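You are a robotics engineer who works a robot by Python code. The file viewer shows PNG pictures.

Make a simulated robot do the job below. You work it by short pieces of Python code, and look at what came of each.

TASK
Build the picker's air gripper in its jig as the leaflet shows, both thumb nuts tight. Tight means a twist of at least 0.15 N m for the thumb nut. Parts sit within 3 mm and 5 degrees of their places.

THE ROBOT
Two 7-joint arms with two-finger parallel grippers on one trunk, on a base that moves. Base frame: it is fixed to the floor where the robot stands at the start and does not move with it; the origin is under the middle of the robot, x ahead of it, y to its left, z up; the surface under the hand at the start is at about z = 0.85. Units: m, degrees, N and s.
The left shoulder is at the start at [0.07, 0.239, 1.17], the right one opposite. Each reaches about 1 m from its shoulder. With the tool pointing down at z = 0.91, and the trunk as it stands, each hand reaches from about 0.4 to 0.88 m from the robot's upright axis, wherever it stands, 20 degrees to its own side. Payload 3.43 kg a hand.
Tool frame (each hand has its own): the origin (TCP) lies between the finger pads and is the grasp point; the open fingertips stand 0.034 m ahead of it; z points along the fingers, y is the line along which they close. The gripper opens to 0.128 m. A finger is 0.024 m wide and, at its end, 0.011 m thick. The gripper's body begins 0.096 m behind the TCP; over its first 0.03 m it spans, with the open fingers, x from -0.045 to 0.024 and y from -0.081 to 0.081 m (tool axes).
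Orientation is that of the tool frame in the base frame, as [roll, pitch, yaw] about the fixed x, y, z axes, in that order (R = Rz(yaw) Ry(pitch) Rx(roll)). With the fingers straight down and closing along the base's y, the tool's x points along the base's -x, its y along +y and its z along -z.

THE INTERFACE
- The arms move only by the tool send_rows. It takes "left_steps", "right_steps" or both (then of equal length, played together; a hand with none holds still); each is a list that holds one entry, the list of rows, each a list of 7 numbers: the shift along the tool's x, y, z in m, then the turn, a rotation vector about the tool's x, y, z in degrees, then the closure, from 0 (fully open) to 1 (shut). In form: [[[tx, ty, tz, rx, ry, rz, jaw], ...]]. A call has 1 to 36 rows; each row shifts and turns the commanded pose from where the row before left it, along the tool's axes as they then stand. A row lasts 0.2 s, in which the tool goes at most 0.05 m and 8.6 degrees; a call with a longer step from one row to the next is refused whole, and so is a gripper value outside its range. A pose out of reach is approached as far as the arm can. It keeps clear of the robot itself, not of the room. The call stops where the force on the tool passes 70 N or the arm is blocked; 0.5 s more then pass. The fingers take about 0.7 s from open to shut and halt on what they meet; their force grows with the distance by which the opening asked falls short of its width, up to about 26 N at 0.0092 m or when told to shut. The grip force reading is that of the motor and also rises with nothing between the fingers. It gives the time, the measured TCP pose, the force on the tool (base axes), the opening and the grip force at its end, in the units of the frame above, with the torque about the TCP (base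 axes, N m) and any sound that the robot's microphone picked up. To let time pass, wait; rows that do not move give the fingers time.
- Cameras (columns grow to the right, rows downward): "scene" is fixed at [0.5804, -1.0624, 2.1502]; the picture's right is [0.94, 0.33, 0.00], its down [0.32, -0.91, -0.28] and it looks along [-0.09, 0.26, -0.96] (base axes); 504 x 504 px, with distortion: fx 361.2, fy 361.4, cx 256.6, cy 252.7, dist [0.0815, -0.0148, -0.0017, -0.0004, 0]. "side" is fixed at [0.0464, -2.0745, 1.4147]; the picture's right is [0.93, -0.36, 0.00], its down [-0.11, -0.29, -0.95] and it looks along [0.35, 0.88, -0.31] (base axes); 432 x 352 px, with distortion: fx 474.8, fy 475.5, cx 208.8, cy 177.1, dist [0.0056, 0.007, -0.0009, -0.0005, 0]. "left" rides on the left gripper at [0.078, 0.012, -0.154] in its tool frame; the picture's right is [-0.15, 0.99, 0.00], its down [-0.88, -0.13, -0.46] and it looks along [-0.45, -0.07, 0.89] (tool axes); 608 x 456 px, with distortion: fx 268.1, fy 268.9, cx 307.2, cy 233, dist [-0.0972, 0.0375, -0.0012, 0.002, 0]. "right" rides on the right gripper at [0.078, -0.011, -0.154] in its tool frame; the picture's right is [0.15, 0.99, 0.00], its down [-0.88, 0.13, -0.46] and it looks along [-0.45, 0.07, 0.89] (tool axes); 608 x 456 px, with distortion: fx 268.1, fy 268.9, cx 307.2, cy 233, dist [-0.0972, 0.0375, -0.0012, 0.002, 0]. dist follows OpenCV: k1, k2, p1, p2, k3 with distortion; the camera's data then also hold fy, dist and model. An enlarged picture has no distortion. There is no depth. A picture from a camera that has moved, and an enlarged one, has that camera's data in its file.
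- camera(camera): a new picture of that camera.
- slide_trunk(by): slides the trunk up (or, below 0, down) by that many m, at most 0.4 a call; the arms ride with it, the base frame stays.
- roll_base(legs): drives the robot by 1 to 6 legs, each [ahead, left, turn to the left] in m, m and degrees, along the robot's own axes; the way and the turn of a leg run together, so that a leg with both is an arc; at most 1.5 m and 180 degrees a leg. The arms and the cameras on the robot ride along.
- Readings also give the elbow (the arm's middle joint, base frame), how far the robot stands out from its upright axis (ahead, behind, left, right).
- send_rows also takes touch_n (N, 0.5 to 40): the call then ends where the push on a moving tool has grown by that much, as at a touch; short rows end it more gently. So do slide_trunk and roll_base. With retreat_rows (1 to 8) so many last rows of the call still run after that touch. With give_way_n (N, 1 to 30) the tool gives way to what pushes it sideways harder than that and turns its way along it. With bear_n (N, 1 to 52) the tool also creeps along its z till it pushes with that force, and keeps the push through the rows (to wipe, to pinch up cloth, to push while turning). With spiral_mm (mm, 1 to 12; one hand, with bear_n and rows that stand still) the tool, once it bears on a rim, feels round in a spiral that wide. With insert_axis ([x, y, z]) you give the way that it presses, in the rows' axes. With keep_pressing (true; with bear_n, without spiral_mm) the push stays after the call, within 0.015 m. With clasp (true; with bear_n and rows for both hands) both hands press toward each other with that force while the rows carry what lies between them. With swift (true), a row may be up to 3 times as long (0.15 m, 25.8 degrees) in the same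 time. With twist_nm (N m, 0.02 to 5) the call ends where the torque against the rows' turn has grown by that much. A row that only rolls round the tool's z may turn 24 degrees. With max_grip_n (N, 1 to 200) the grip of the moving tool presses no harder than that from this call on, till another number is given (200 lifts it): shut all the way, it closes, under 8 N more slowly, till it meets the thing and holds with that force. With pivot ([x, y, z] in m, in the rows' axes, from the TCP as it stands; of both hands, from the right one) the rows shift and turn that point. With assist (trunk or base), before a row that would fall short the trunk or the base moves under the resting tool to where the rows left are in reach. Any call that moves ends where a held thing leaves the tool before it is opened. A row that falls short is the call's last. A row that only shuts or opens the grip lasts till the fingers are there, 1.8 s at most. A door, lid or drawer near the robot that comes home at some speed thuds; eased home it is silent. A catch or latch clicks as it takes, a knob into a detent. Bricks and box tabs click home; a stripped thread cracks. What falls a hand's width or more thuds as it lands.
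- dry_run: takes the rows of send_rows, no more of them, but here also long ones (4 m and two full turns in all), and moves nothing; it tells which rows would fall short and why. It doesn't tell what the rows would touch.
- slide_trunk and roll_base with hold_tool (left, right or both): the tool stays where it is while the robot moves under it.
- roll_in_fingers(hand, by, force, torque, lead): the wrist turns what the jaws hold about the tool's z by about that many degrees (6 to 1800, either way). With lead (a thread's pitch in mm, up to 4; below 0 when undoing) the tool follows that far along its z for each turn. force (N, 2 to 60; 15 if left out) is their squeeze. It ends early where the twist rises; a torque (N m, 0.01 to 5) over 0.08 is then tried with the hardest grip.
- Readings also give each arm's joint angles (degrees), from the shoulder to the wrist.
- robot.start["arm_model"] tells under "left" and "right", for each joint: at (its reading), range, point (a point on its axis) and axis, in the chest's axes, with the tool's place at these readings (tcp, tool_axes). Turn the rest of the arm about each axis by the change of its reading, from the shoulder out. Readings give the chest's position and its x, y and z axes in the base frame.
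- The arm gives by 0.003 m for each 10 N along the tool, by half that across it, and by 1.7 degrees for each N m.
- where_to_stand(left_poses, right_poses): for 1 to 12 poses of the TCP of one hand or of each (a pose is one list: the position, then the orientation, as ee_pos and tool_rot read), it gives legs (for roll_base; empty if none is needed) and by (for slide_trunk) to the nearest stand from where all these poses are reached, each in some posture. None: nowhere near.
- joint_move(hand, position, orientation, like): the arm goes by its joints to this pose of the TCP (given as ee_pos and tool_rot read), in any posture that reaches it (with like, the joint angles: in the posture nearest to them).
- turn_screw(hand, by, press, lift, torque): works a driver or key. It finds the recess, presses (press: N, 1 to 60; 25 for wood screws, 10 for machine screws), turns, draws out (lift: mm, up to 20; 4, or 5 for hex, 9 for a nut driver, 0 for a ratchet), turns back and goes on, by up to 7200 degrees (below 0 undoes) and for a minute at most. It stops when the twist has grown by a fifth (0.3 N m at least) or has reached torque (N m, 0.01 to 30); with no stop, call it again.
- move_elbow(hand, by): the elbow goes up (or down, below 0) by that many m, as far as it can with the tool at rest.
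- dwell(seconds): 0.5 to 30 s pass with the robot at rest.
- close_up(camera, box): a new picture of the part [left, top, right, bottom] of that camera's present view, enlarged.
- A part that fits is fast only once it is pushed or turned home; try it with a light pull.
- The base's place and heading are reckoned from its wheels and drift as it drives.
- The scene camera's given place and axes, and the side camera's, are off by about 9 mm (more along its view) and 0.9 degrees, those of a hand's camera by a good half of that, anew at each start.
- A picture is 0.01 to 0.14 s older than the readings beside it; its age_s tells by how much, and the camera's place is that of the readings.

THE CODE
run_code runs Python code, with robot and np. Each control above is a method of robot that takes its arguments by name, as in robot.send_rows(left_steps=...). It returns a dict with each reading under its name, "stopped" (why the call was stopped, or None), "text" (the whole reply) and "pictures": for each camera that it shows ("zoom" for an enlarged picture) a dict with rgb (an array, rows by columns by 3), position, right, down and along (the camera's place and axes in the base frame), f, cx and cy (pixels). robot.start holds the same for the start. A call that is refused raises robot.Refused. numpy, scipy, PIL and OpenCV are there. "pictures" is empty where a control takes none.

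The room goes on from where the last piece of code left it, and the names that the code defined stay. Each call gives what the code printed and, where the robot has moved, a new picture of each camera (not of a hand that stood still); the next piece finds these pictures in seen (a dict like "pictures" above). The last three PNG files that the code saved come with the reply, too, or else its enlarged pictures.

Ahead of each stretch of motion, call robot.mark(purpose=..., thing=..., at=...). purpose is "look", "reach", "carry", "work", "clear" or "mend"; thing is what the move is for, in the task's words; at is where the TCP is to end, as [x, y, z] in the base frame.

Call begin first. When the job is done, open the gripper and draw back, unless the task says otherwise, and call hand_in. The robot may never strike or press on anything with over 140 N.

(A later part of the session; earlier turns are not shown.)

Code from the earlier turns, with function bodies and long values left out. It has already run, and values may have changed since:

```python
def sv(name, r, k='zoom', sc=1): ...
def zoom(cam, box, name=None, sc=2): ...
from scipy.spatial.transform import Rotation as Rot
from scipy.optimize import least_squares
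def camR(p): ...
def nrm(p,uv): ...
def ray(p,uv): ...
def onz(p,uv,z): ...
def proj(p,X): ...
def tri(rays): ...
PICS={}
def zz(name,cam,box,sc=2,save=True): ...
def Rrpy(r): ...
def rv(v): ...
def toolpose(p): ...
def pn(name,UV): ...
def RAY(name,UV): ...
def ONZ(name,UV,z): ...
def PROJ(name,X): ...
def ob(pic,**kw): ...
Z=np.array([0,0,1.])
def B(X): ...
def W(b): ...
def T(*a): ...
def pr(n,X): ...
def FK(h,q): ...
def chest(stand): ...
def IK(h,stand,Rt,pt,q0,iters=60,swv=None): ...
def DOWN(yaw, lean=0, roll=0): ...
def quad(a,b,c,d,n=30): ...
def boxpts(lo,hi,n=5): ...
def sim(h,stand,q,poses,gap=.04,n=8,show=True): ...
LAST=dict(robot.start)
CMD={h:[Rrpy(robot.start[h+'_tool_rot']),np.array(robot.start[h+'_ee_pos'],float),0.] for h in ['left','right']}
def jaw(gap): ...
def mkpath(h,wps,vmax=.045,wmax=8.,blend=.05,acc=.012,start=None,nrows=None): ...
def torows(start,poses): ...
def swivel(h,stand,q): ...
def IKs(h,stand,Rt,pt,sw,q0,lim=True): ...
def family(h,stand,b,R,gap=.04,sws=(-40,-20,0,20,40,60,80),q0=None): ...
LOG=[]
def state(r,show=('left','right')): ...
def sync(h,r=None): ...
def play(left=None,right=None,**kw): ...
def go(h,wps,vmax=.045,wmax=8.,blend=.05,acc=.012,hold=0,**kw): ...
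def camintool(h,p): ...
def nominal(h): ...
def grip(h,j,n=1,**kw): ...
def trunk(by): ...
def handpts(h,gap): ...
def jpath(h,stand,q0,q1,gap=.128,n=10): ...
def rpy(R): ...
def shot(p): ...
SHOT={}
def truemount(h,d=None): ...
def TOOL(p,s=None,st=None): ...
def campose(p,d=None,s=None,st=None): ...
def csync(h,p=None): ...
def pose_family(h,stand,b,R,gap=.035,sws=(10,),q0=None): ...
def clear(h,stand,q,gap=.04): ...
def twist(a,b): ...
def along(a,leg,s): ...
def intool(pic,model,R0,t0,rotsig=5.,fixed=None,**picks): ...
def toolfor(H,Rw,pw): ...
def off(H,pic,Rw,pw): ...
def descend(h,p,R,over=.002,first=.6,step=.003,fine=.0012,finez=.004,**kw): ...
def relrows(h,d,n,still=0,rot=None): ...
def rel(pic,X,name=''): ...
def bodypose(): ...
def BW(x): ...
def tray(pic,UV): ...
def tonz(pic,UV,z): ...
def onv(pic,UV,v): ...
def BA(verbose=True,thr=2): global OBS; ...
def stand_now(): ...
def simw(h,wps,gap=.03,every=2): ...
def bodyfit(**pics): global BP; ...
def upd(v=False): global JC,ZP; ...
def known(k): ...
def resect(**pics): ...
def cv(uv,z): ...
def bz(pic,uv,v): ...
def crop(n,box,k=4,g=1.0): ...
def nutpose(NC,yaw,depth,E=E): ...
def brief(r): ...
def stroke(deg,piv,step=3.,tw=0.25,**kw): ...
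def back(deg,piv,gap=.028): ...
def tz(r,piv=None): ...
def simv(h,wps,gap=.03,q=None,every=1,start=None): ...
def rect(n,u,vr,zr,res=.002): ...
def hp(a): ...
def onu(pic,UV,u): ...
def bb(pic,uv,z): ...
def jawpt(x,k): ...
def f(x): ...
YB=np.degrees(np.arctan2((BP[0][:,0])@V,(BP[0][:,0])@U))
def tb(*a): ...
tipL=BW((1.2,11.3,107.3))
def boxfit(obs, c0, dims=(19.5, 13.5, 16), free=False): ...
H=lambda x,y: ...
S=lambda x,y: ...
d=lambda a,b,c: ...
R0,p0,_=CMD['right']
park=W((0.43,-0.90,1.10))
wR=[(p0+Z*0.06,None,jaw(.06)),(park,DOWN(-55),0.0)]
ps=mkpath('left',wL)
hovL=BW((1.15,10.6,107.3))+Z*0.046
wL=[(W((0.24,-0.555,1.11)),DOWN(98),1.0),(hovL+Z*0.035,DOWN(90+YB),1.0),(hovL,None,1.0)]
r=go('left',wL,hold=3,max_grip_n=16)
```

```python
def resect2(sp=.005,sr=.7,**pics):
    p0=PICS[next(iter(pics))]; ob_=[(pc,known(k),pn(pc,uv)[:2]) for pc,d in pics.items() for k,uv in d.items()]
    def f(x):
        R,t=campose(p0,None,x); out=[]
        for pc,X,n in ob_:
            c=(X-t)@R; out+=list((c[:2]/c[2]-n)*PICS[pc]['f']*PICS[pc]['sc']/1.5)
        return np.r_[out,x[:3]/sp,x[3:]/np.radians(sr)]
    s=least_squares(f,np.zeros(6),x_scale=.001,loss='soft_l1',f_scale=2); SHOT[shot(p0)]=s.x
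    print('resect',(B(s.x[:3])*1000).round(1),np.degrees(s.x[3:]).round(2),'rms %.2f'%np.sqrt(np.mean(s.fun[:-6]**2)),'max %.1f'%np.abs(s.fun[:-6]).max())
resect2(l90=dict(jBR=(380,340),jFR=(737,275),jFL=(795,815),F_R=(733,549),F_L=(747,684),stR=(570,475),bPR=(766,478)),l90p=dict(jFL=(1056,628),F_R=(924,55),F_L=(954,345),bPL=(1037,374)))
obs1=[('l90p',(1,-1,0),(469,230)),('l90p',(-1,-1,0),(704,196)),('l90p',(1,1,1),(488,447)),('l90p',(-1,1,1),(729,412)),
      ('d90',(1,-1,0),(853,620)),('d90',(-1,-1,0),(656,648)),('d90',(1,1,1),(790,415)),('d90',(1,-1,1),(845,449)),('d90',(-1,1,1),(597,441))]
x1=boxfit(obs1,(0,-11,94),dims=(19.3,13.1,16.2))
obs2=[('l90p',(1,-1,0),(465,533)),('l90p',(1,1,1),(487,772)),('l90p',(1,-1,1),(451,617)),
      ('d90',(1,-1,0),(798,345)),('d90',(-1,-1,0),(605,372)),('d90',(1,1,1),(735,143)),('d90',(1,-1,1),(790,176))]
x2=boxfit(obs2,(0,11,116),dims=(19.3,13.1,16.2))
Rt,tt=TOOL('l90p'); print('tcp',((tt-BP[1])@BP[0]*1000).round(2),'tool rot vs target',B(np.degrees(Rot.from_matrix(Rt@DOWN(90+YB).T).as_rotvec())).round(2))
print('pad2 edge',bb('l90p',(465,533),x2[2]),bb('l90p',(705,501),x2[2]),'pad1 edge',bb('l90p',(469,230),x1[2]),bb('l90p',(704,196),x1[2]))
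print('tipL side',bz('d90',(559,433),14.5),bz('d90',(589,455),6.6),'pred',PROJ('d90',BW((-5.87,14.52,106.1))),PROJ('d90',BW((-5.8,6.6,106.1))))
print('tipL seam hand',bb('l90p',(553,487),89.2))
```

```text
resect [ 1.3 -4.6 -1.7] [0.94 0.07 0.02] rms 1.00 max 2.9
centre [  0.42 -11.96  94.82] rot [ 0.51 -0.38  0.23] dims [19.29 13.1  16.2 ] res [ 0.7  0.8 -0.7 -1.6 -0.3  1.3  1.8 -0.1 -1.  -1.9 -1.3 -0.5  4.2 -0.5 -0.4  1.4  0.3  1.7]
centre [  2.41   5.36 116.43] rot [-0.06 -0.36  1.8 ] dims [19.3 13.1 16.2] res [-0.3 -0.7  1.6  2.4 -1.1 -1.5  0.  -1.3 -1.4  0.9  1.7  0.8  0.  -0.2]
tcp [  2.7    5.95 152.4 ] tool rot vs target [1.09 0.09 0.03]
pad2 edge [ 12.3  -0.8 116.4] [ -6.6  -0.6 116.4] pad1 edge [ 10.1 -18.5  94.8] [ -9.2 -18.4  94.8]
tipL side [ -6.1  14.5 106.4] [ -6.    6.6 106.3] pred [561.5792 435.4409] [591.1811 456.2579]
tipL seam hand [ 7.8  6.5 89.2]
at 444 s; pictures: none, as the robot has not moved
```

```python
csync('left','l90p'); CMD['left'][2]=1.0
R0,p0,_=CMD['left']
p1=p0+BP[0]@np.array([-1.6,4.8,-6.2])/1000; R1=rv(Z*np.radians(0.3))@R0
robot.mark(purpose='carry',thing='second orange pad onto the left jaw tip',at=[float(x) for x in p1-Z*0.016])
r=go('left',[(p0+BP[0]@np.array([-1.2,3.8,-2.5])/1000,None,1.0),(p1,R1,1.0)],vmax=.003,acc=.002,hold=2,touch_n=4)
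zz('l91','left',[180,45,430,232],sc=2)
zz('l91p','left',[240,150,360,240],sc=2)
zz('d91','side',[128,154,152,178],sc=2.5)
```

```text
t 445.4 stopped: None | chest [0.0095, -0.9563, 1.3584]
  extra {"left joints allow a turn about the tool's z of": [120.0, -230.0]}
  left uv [ 0.355  -0.5923  1.0065] -cmd mm [-6.2  3.1  0.2] rot-cmd [-0.99  0.11  0.23] gap 0.0193 grip 15.3 F [-0.7  0.5 -0.2] T [-0.02, -0.02, 0.0]
     q [80.0, 11.3, -94.0, 91.4, -100.1, 84.5, -50.9] elbow [ 0.069 -0.411  1.281] sw -2
l91.png (1216, 908)
l91p.png (1216, 908)
d91.png (1080, 872)
at 445 s; pictures: scene, left, side, l91.png, l91p.png, d91.png
```

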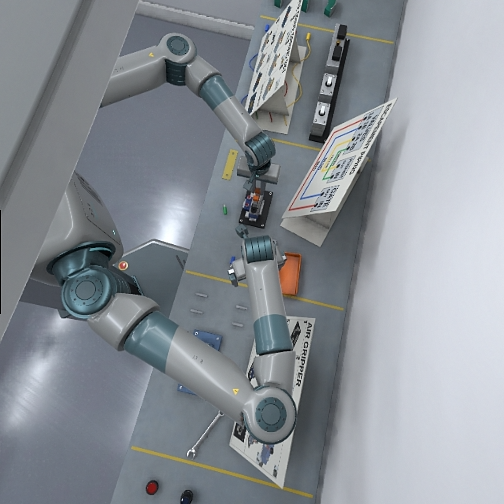

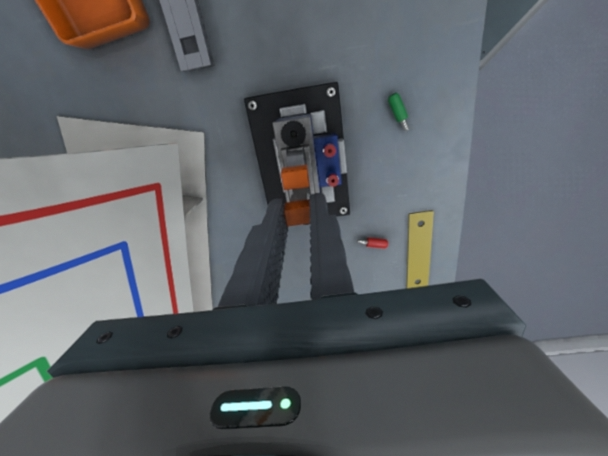

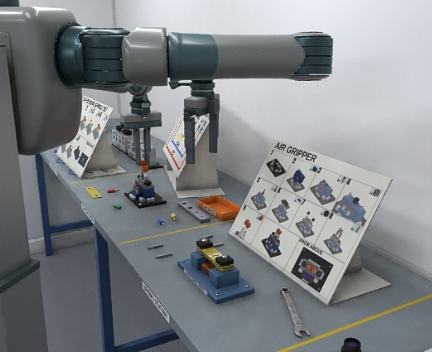

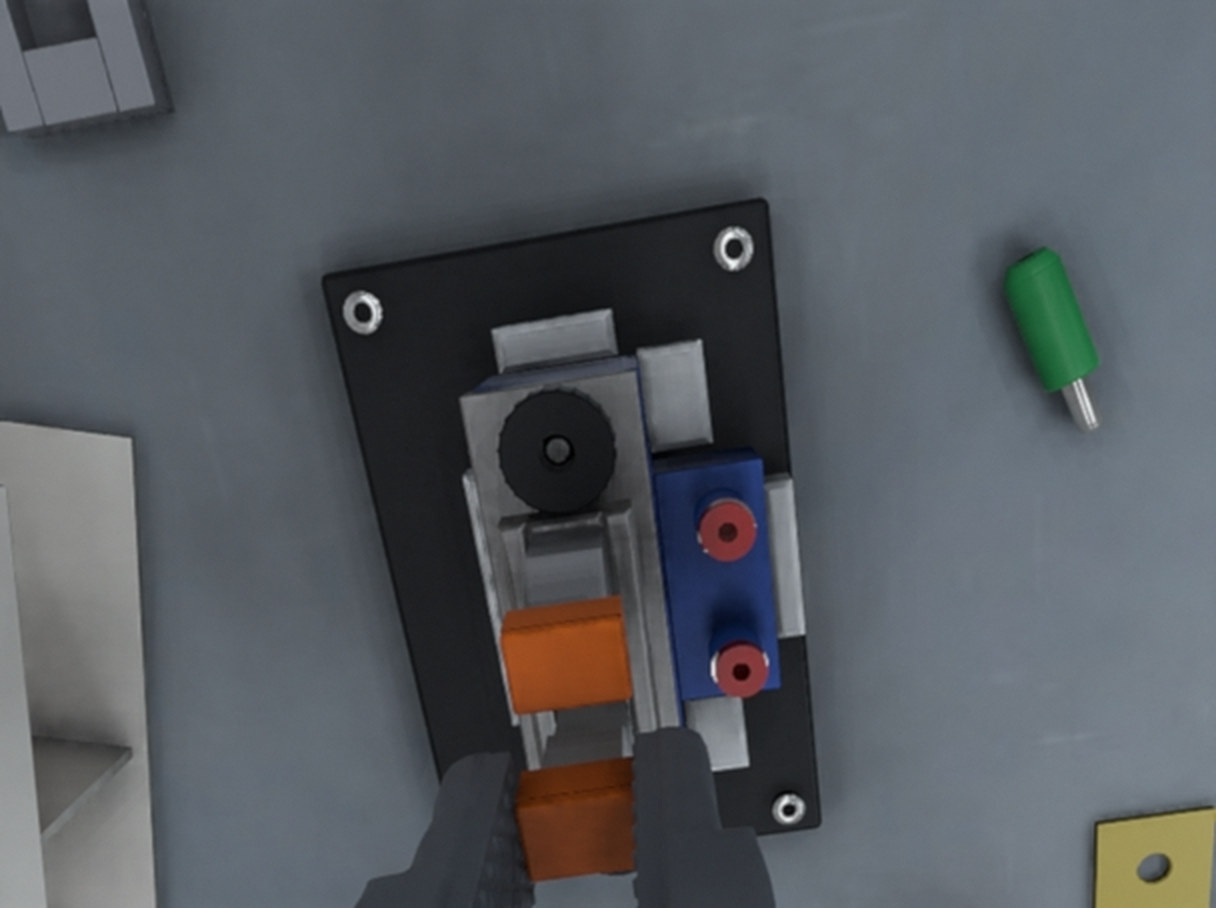

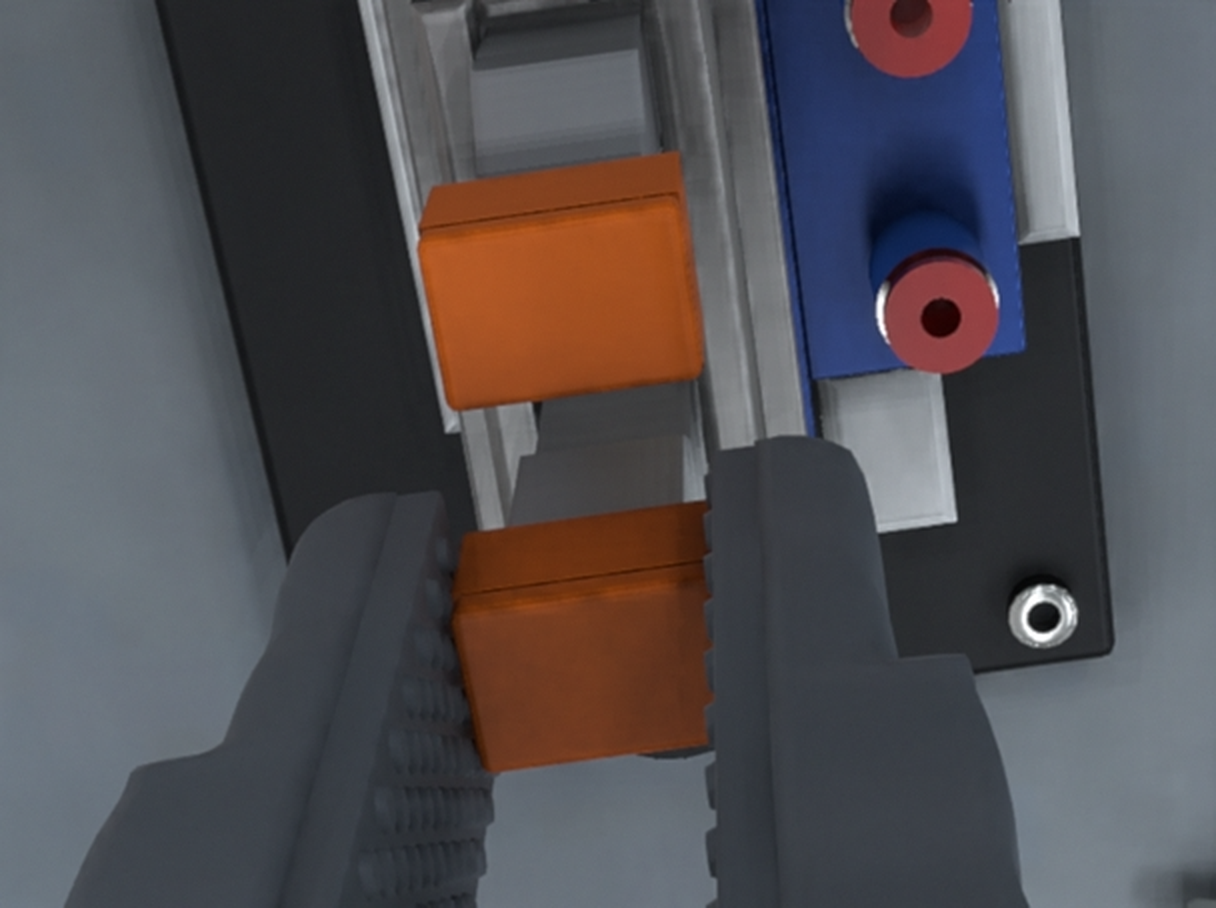

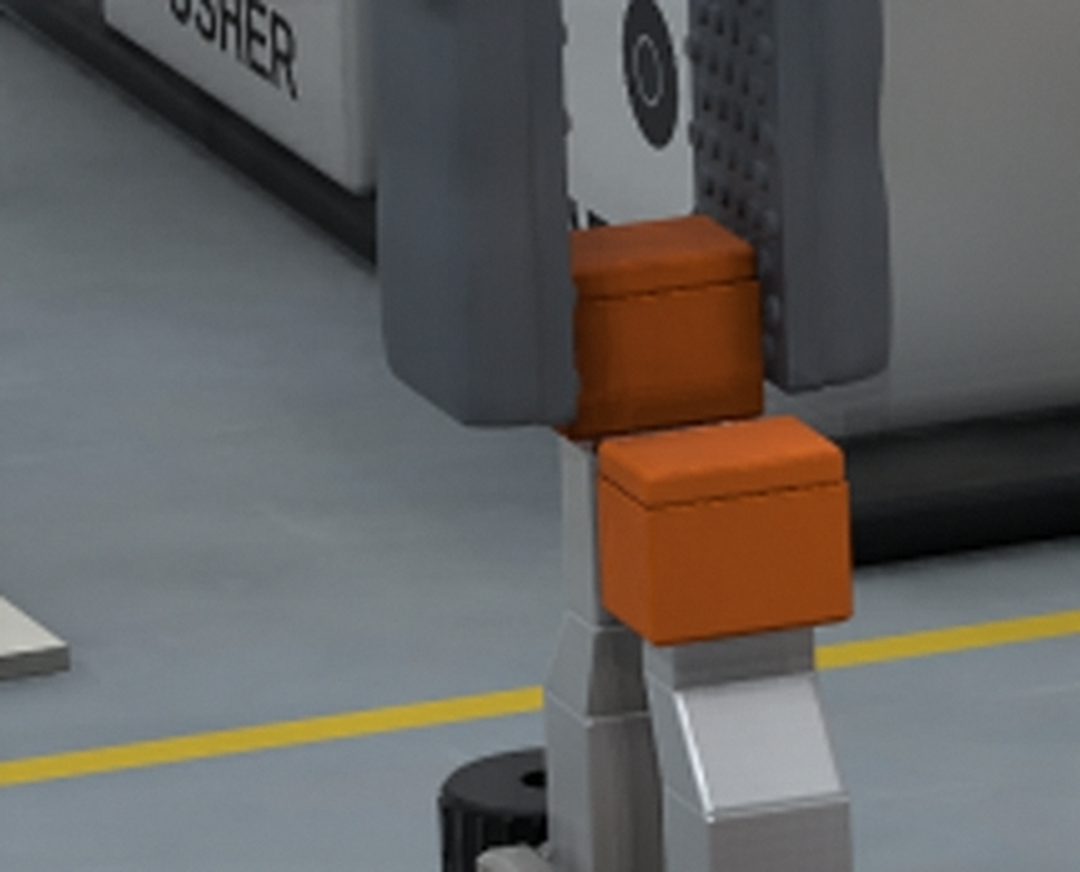

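```python
resect2(l91=dict(jBR=(362,312),jFR=(734,248),jFL=(788,809),F_R=(728,531),F_L=(741,671),stR=(557,451),bPR=(762,458)),l91p=dict(jFL=(1044,616),F_R=(911,16),F_L=(941,318),bPL=(1026,351)))
obs1=[('l91p',(1,-1,0),(431,187)),('l91p',(-1,-1,0),(679,151)),('l91p',(1,1,1),(451,412)),('l91p',(-1,1,1),(703,377)),
      ('d91',(1,-1,0),(853,620)),('d91',(-1,-1,0),(656,648)),('d91',(1,1,1),(790,415)),('d91',(1,-1,1),(845,449)),('d91',(-1,1,1),(597,441))]
x1=boxfit(obs1,(0,-11,94),dims=(19.3,13.1,16.2))
obs2=[('l91p',(1,-1,0),(465,533)),('l91p',(1,1,1),(487,772)),('l91p',(1,-1,1),(451,617)),
      ('d91',(1,-1,0),(765,414)),('d91',(-1,-1,0),(572,441)),('d91',(1,1,1),(702,213)),('d91',(1,-1,1),(757,246))]
x2=boxfit(obs2,(0,11,110),dims=(19.3,13.1,16.2))
Rt,tt=TOOL('l91p'); print('tcp',((tt-BP[1])@BP[0]*1000).round(2))
print('pad2 edge',bb('l91p',(465,533),x2[2]),bb('l91p',(705,501),x2[2]),'pad1 edge',bb('l91p',(431,187),x1[2]),bb('l91p',(679,151),x1[2]))
print('tipL seam hand',bb('l91p',(521,457),89.2),bb('l91p',(683,435),89.2))
```

```text
resect [ 1.1 -2.7 -1. ] [1.04 0.19 0.05] rms 0.93 max 2.9
centre [  0.49 -11.96  94.81] rot [ 0.51 -0.45  0.32] dims [19.3 13.1 16.2] res [ 2.4  0.1 -0.8 -0.8 -0.5  1.8  2.7 -0.4 -0.3 -2.1 -0.4 -0.3  4.5 -0.7  0.2  1.2  0.8  2. ]
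centre [  1.03  11.23 108.44] rot [-0.06 -0.18  1.95] dims [19.3 13.1 16.2] res [ 1.  -0.8  1.9  2.9  0.2 -1.4  0.5 -1.1 -0.2  0.9  2.7  0.6  0.9 -0.2]
tcp [  1.49  11.81 144.23]
pad2 edge [ 11.    5.1 108.4] [ -7.8   5.1 108.4] pad1 edge [ 10.4 -18.5  94.8] [ -9.2 -18.5  94.8]
tipL seam hand [ 7.8  6.4 89.2] [-6.   6.4 89.2]
at 445 s; pictures: none, as the robot has not moved
```

```python
csync('left','l91p'); CMD['left'][2]=1.0
R0,p0,_=CMD['left']; z0=LAST['left_ee_pos'][2]
d=lambda a,b,c: p0+BP[0]@np.array([a,b,c])/1000
path=[[R0,d(-0.2,-0.6,0),1.0],[R0,d(-0.3,-1.0,-0.2),1.0],[R0,d(-0.3,-1.0,-0.7),1.0]]+[[R0,d(-0.3,-1.0,-z),1.0] for z in (1.5,2.5,3.7,5,6.5,8,9.5,11,12.5,13.7,14.5)]
r=play(left=path,touch_n=5)
print('sank',z0-r['left_ee_pos'][2])
zz('l92p','left',[240,150,360,240],sc=2)
zz('d92','side',[128,154,152,178],sc=2.5)
```

```text
t 448.4 stopped: None | chest [0.0095, -0.9564, 1.3584]
  extra {"left joints allow a turn about the tool's z of": [120.0, -240.0]}
  left uv [ 0.3544 -0.5931  0.9918] -cmd mm [-6.9  2.2  1.9] rot-cmd [-1.01 -0.04  0.05] gap 0.0193 grip 15.5 F [ 0.  -0.5 -0.1] T [0.01, -0.04, -0.01]
     q [79.0, 11.1, -94.6, 90.9, -101.1, 83.6, -50.9] elbow [ 0.069 -0.409  1.275] sw -2
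sank 0.014699999999999935
l92p.png (1216, 908)
d92.png (1080, 872)
at 448 s; pictures: scene, left, side, l92p.png, d92.png
```

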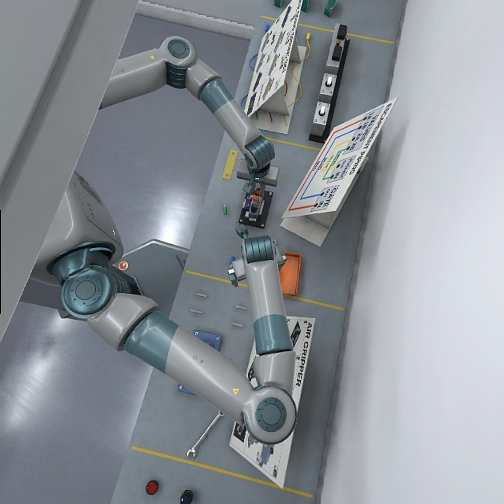

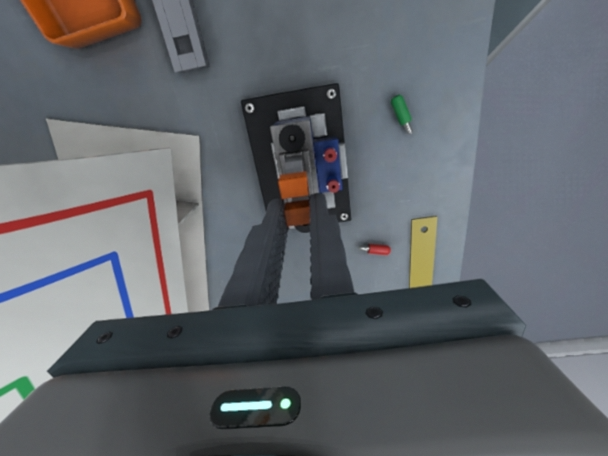

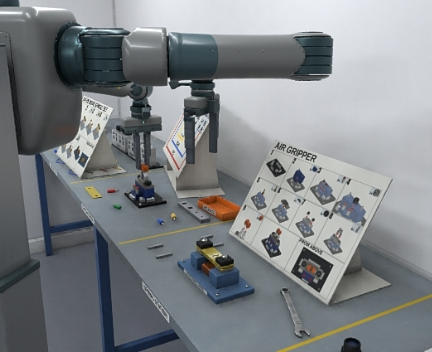

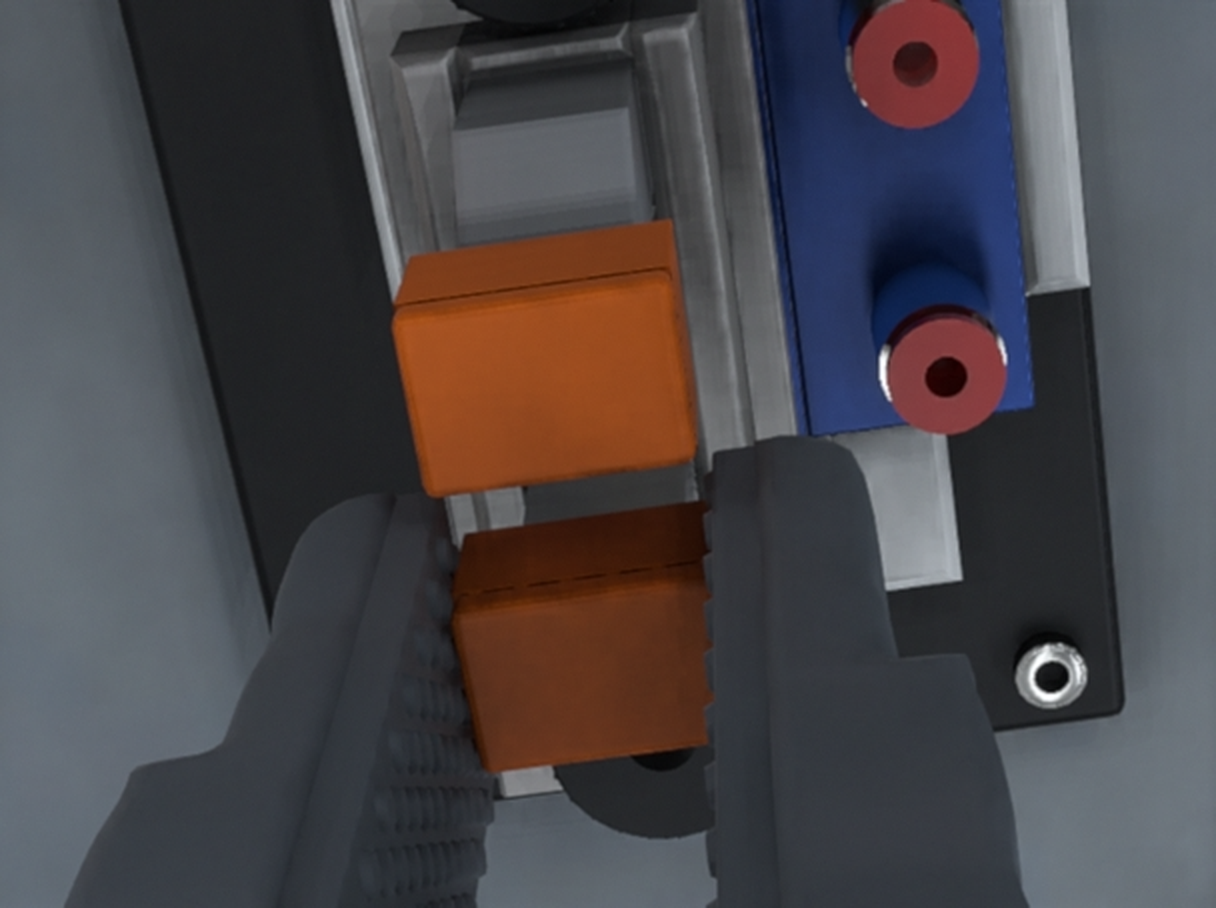

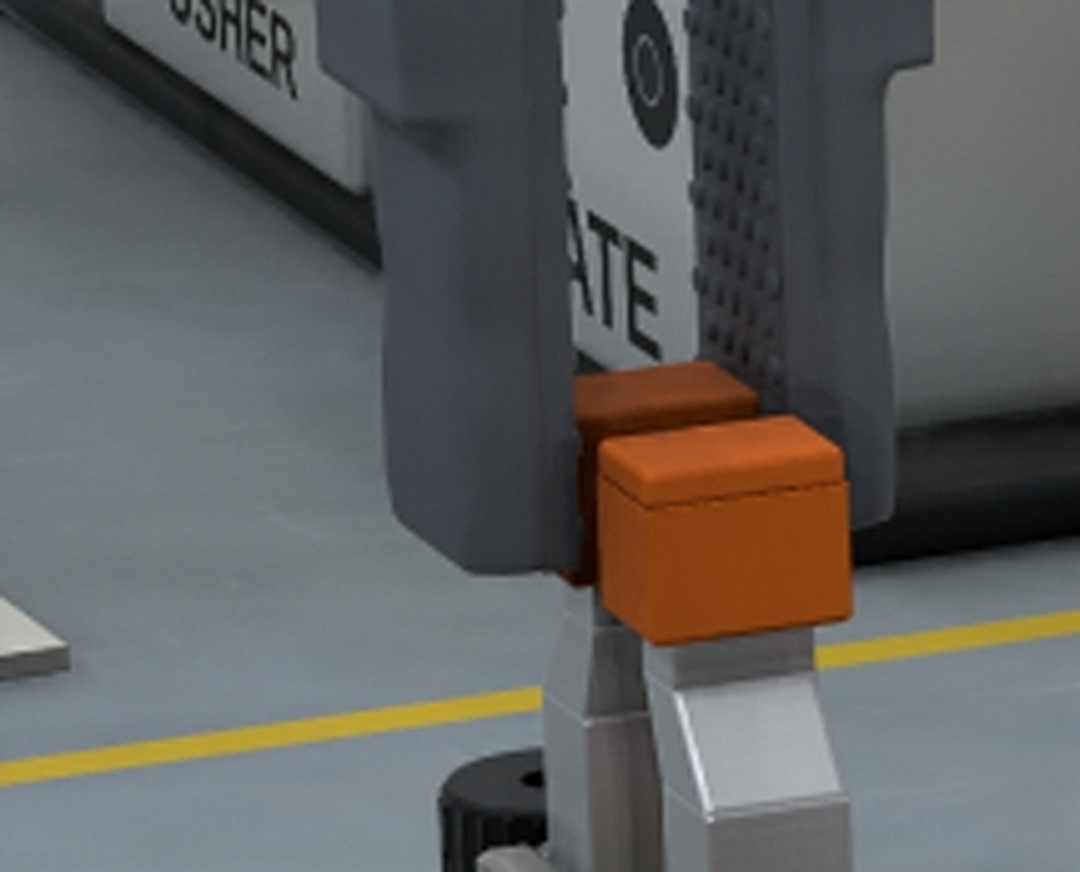

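```python
R0,p0,_=CMD['left']
robot.mark(purpose='work',thing='push the second orange pad home on the left jaw tip',at=[float(x) for x in p0-Z*0.001])
r=play(left=[[R0,p0,1.0]]*5,bear_n=12)
print(r['text'][-200:])
zz('l93p','left',[240,150,360,240],sc=2)
zz('d93','side',[128,154,152,178],sc=2.5)
```

```text
t 449.6 stopped: None | chest [0.0089, -0.9559, 1.3578]
  extra {"left joints allow a turn about the tool's z of": [120.0, -240.0], 'heard': 'snap'}
  left uv [ 0.3547 -0.5935  0.9916] -cmd mm [-6.6  1.9  1.7] rot-cmd [-0.91 -0.14  0.05] gap 0.0193 grip 14.9 F [-1.1 -1.3 12.7] T [0.03, 0.01, 0.02]
     q [78.9, 11.0, -94.6, 90.7, -101.3, 83.5, -51.0] elbow [ 0.073 -0.411  1.277] sw -2
 -0.9555, 48.2]
stands out: [0.642, 0.299, 0.352, 0.687]
chest position: [0.0089, -0.9559, 1.3578]
chest axes: [[0.6677, 0.7445, -0.0027], [-0.7445, 0.6677, 0.0015], [0.0029, 0.0011, 1.0]]
heard: snap
l93p.png (1216, 908)
d93.png (1080, 872)
at 450 s; pictures: scene, side, l93p.png, d93.png
```

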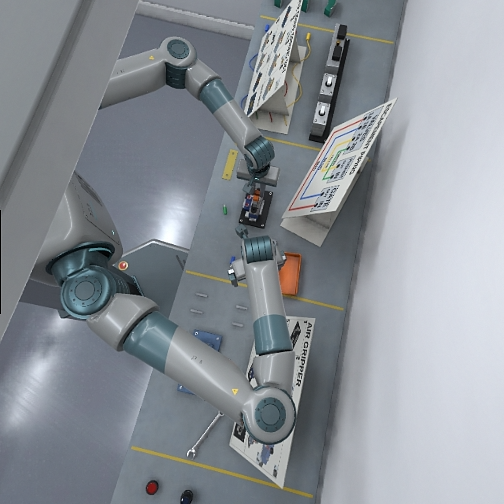

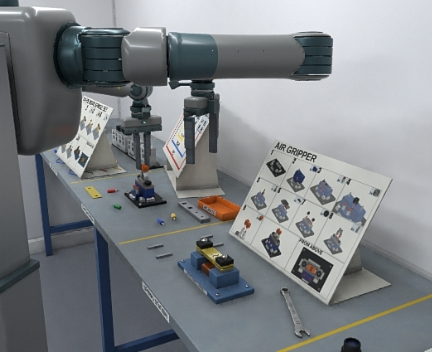

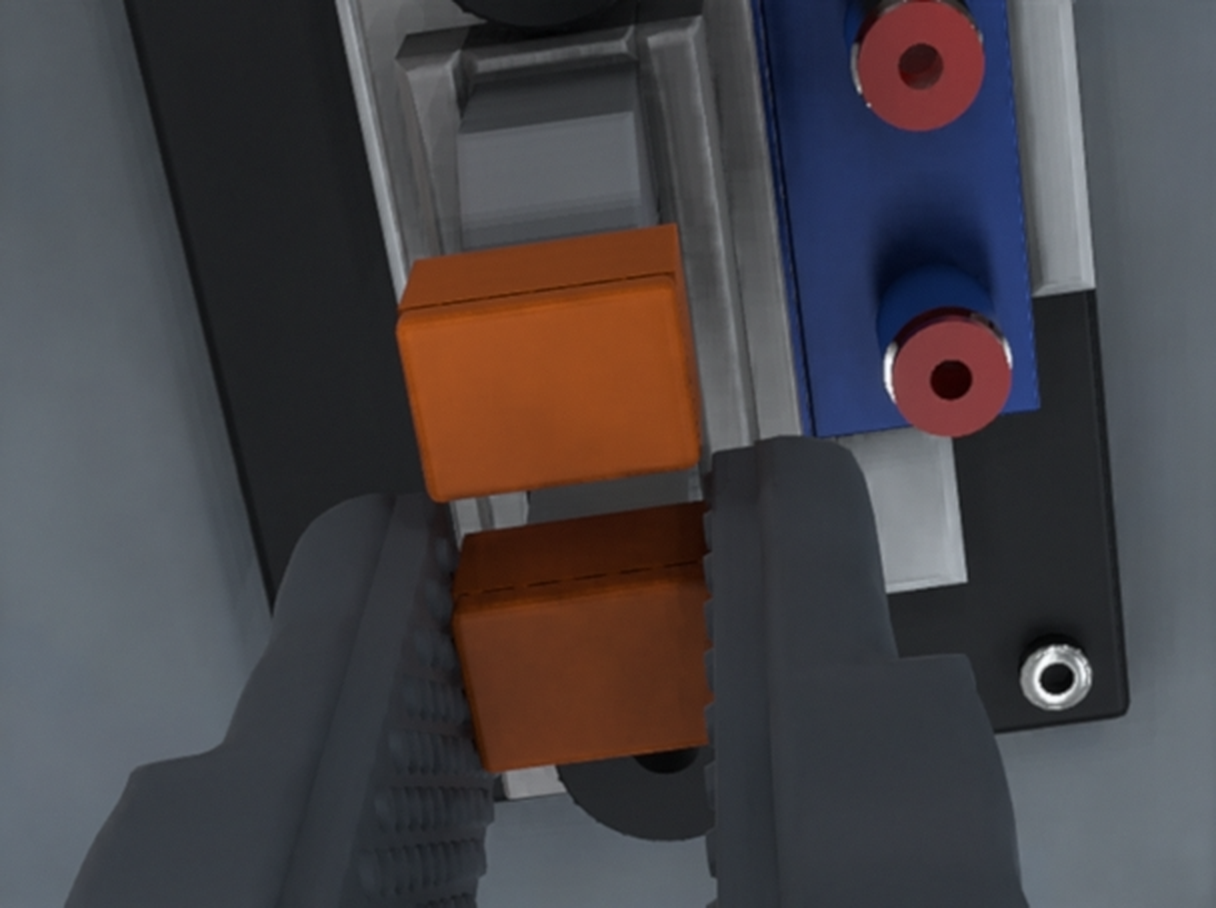

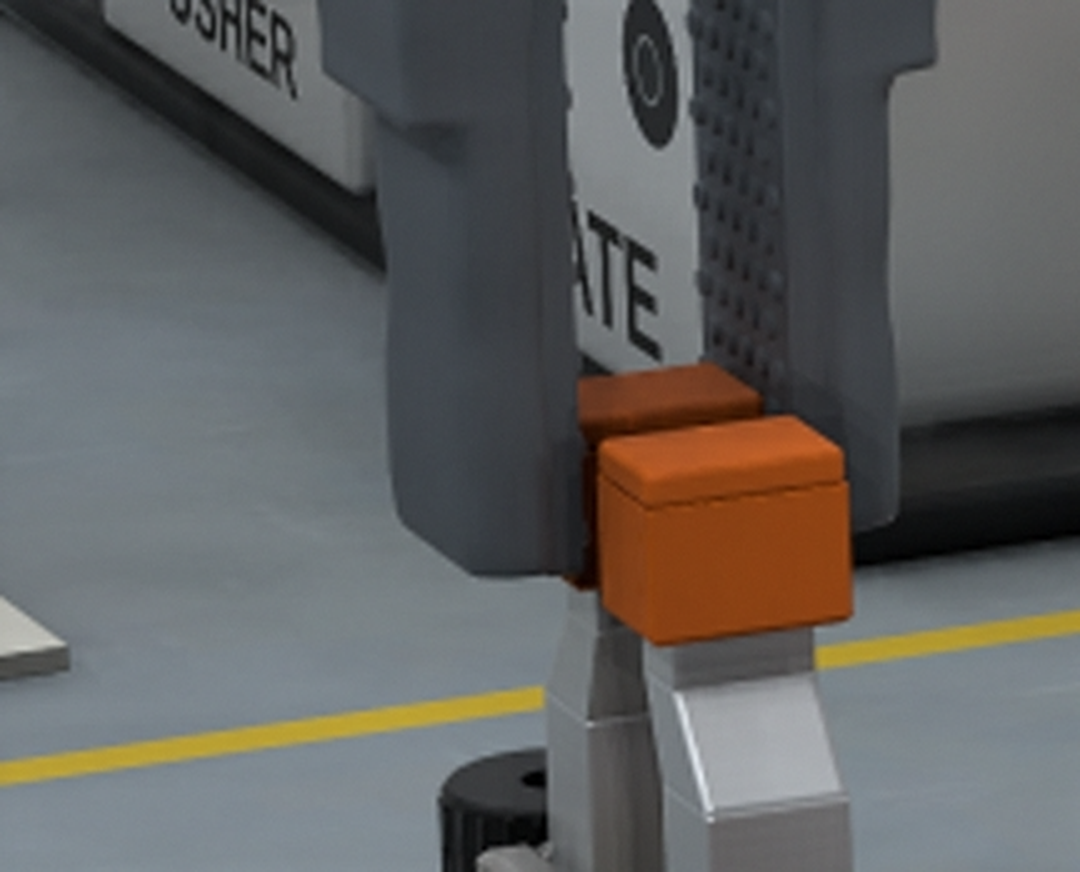

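```python
csync('left'); CMD['left'][2]=1.0
R0,p0,_=CMD['left']
park=W((0.20,-0.53,1.14))
wL=[(p0+Z*0.06,None,jaw(.06)),(park,None,0.0)]
CMD['left'][2]=jaw(.036)
q=simw('left',wL,gap=.128)
ps=mkpath('left',wL,blend=.03)
CMD['left'][2]=1.0
robot.mark(purpose='clear',thing='finished air gripper',at=[float(x) for x in park])
r=play(left=[[R0,p0,jaw(.036)]]+ps)
zz('d94','side',[120,160,174,212],sc=2.5)
zz('d94p','side',[128,158,160,190],sc=2.5)
zz('s94','scene',[234,183,278,230],sc=2)
```

```text
model offset [-1.2 -0.4  4.4]
10 rows; worst ('hand-ESC', 0.053, array([ 0.359, -0.593,  0.996])) err 0.000 end [ 90.  34. -87. 120. -88.  93. -46.] [-0.06 -0.32  1.36] {'hand-CH': 0.259, 'hand-ESC': 0.272, 'wrist-CH': 0.361}
t 452.5 stopped: None | chest [0.0084, -0.9541, 1.359]
  extra {"left joints allow a turn about the tool's z of": [120.0, -210.0]}
  left uv [ 0.1947 -0.5326  1.1361] -cmd mm [-5.3 -2.6 -3.9] rot-cmd [0.03 0.   0.05] gap 0.1264 grip 0.0 F [ 0.2  0.1 -0.7] T [0.01, -0.01, -0.03]
     q [89.5, 33.8, -86.7, 120.7, -89.1, 93.0, -44.8] elbow [-0.069 -0.321  1.356] sw -2
d94.png (1080, 872)
d94p.png (1080, 872)
s94.png (1008, 1008)
at 453 s; pictures: scene, left, side, d94.png, d94p.png, s94.png
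```

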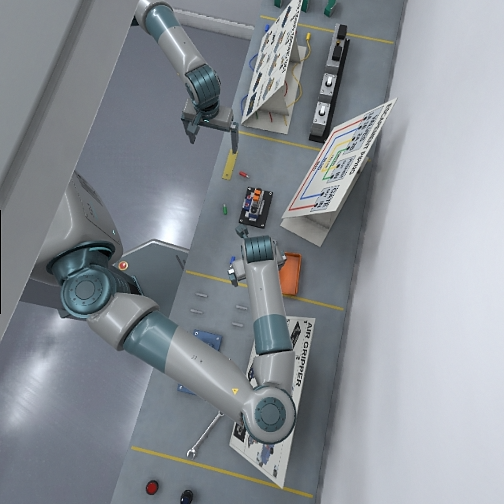

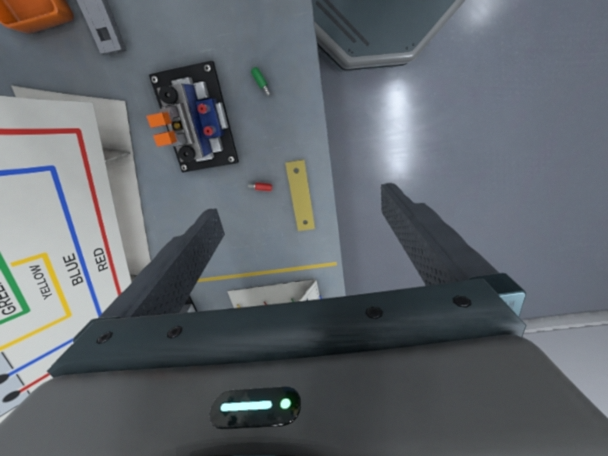

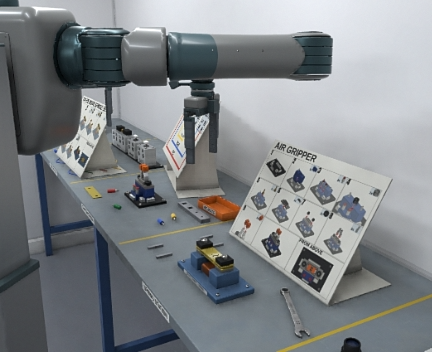

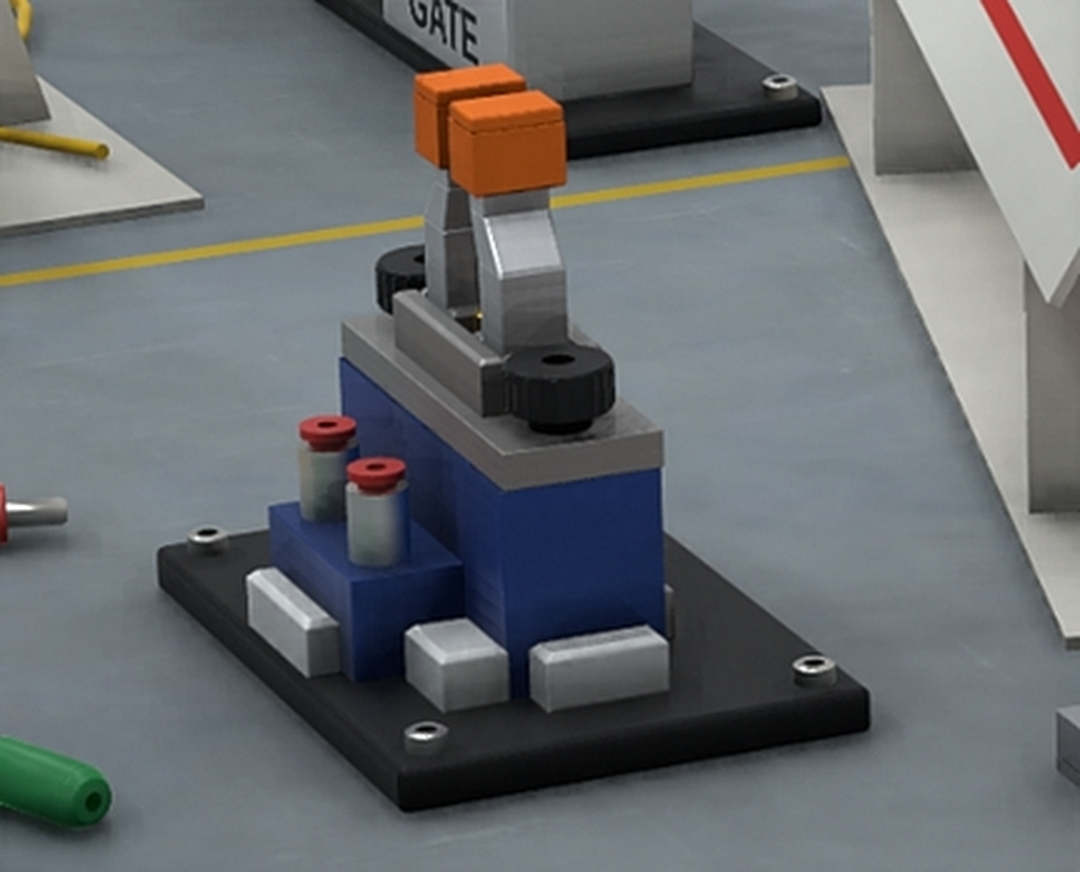

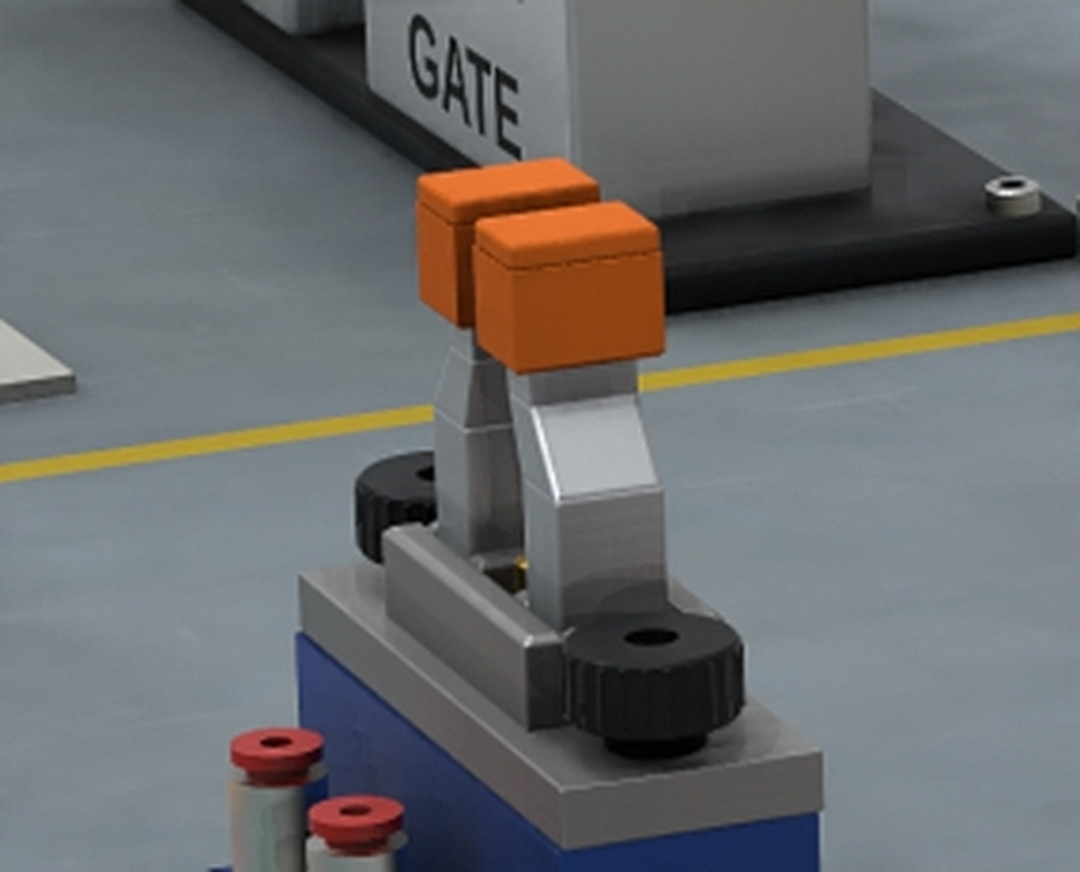

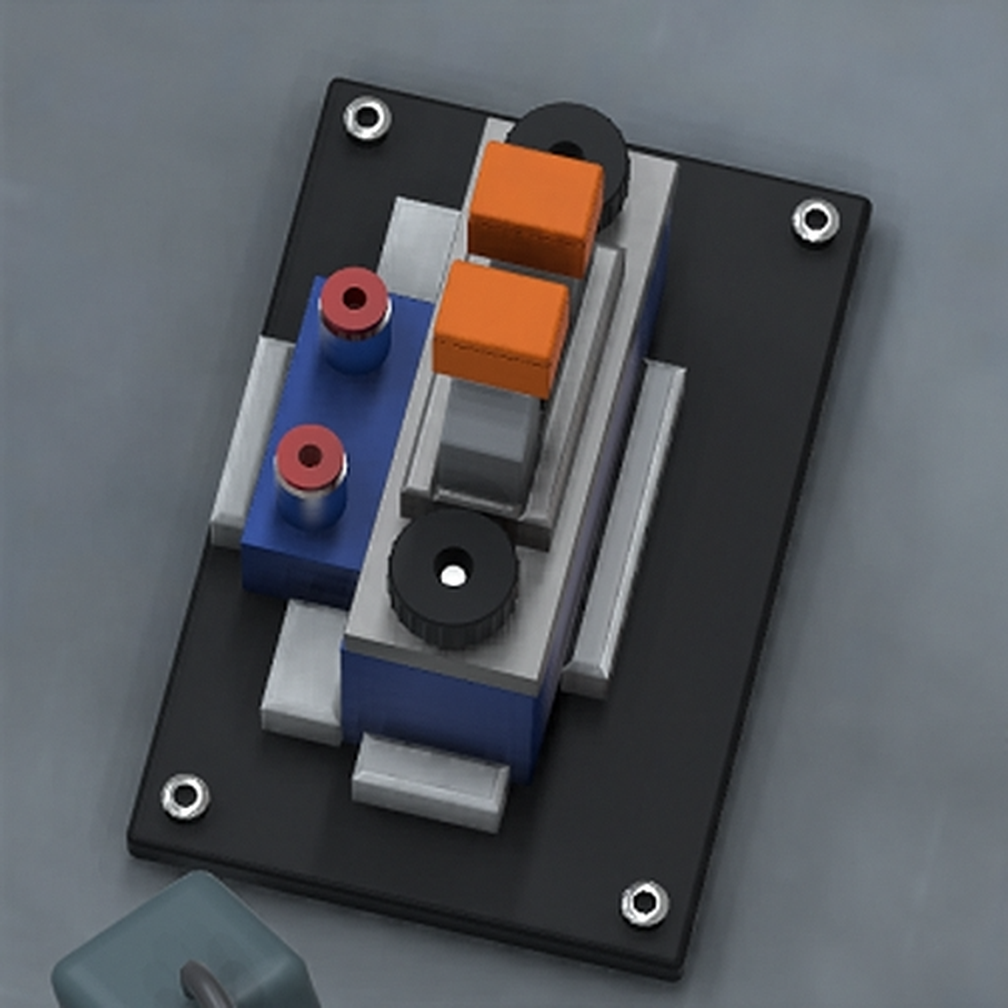

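```python
for L in LOG:
    if 'heard' in L or 'heard:' in L.get('text',''):
        hs=[h for h in ('left','right') if h+'_ee_pos' in L]
        print(L.get('time'),L.get('heard'),[(h,B(np.array(L[h+'_ee_pos'])).round(3).tolist()) for h in hs])
zz('leaf','side',[225,135,400,310],sc=3)
zz('l94','left',[130,55,250,180],sc=2)
print('pad L -u-v bottom',tb('s94',(469,253),'d94p',(459,329)),' pad R',tb('s94',(433,372),'d94p',(517,376)))
print('pad L +u-v top',tb('s94',(587,229),'d94p',(599,185)),' pad R',tb('s94',(553,351),'d94p',(661,227)))
```

```text
63.2 snap [('left', [-0.07, -0.387, 1.207]), ('right', [0.32, -0.59, 0.923])]
77.2 snap [('left', [-0.069, -0.388, 1.207]), ('right', [0.322, -0.62, 0.92])]
435.9 snap [('left', [-0.069, -0.388, 1.206]), ('right', [0.354, -0.617, 0.992])]
449.6 snap [('left', [0.355, -0.593, 0.992]), ('right', [0.425, -0.9, 1.095])]
leaf.png (1296, 1047)
l94.png (1216, 908)
pad L -u-v bottom (array([-8.31,  4.99, 94.37]), array([0.1, 0.1]))  pad R (array([ -8.79, -16.94,  94.23]), array([0.2, 0.2]))
pad L +u-v top (array([ 11.12,   6.87, 109.96]), array([0.4, 0.4]))  pad R (array([ 10.97, -15.39, 110.25]), array([0.4, 0.4]))
at 453 s; pictures: leaf.png, l94.png
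```

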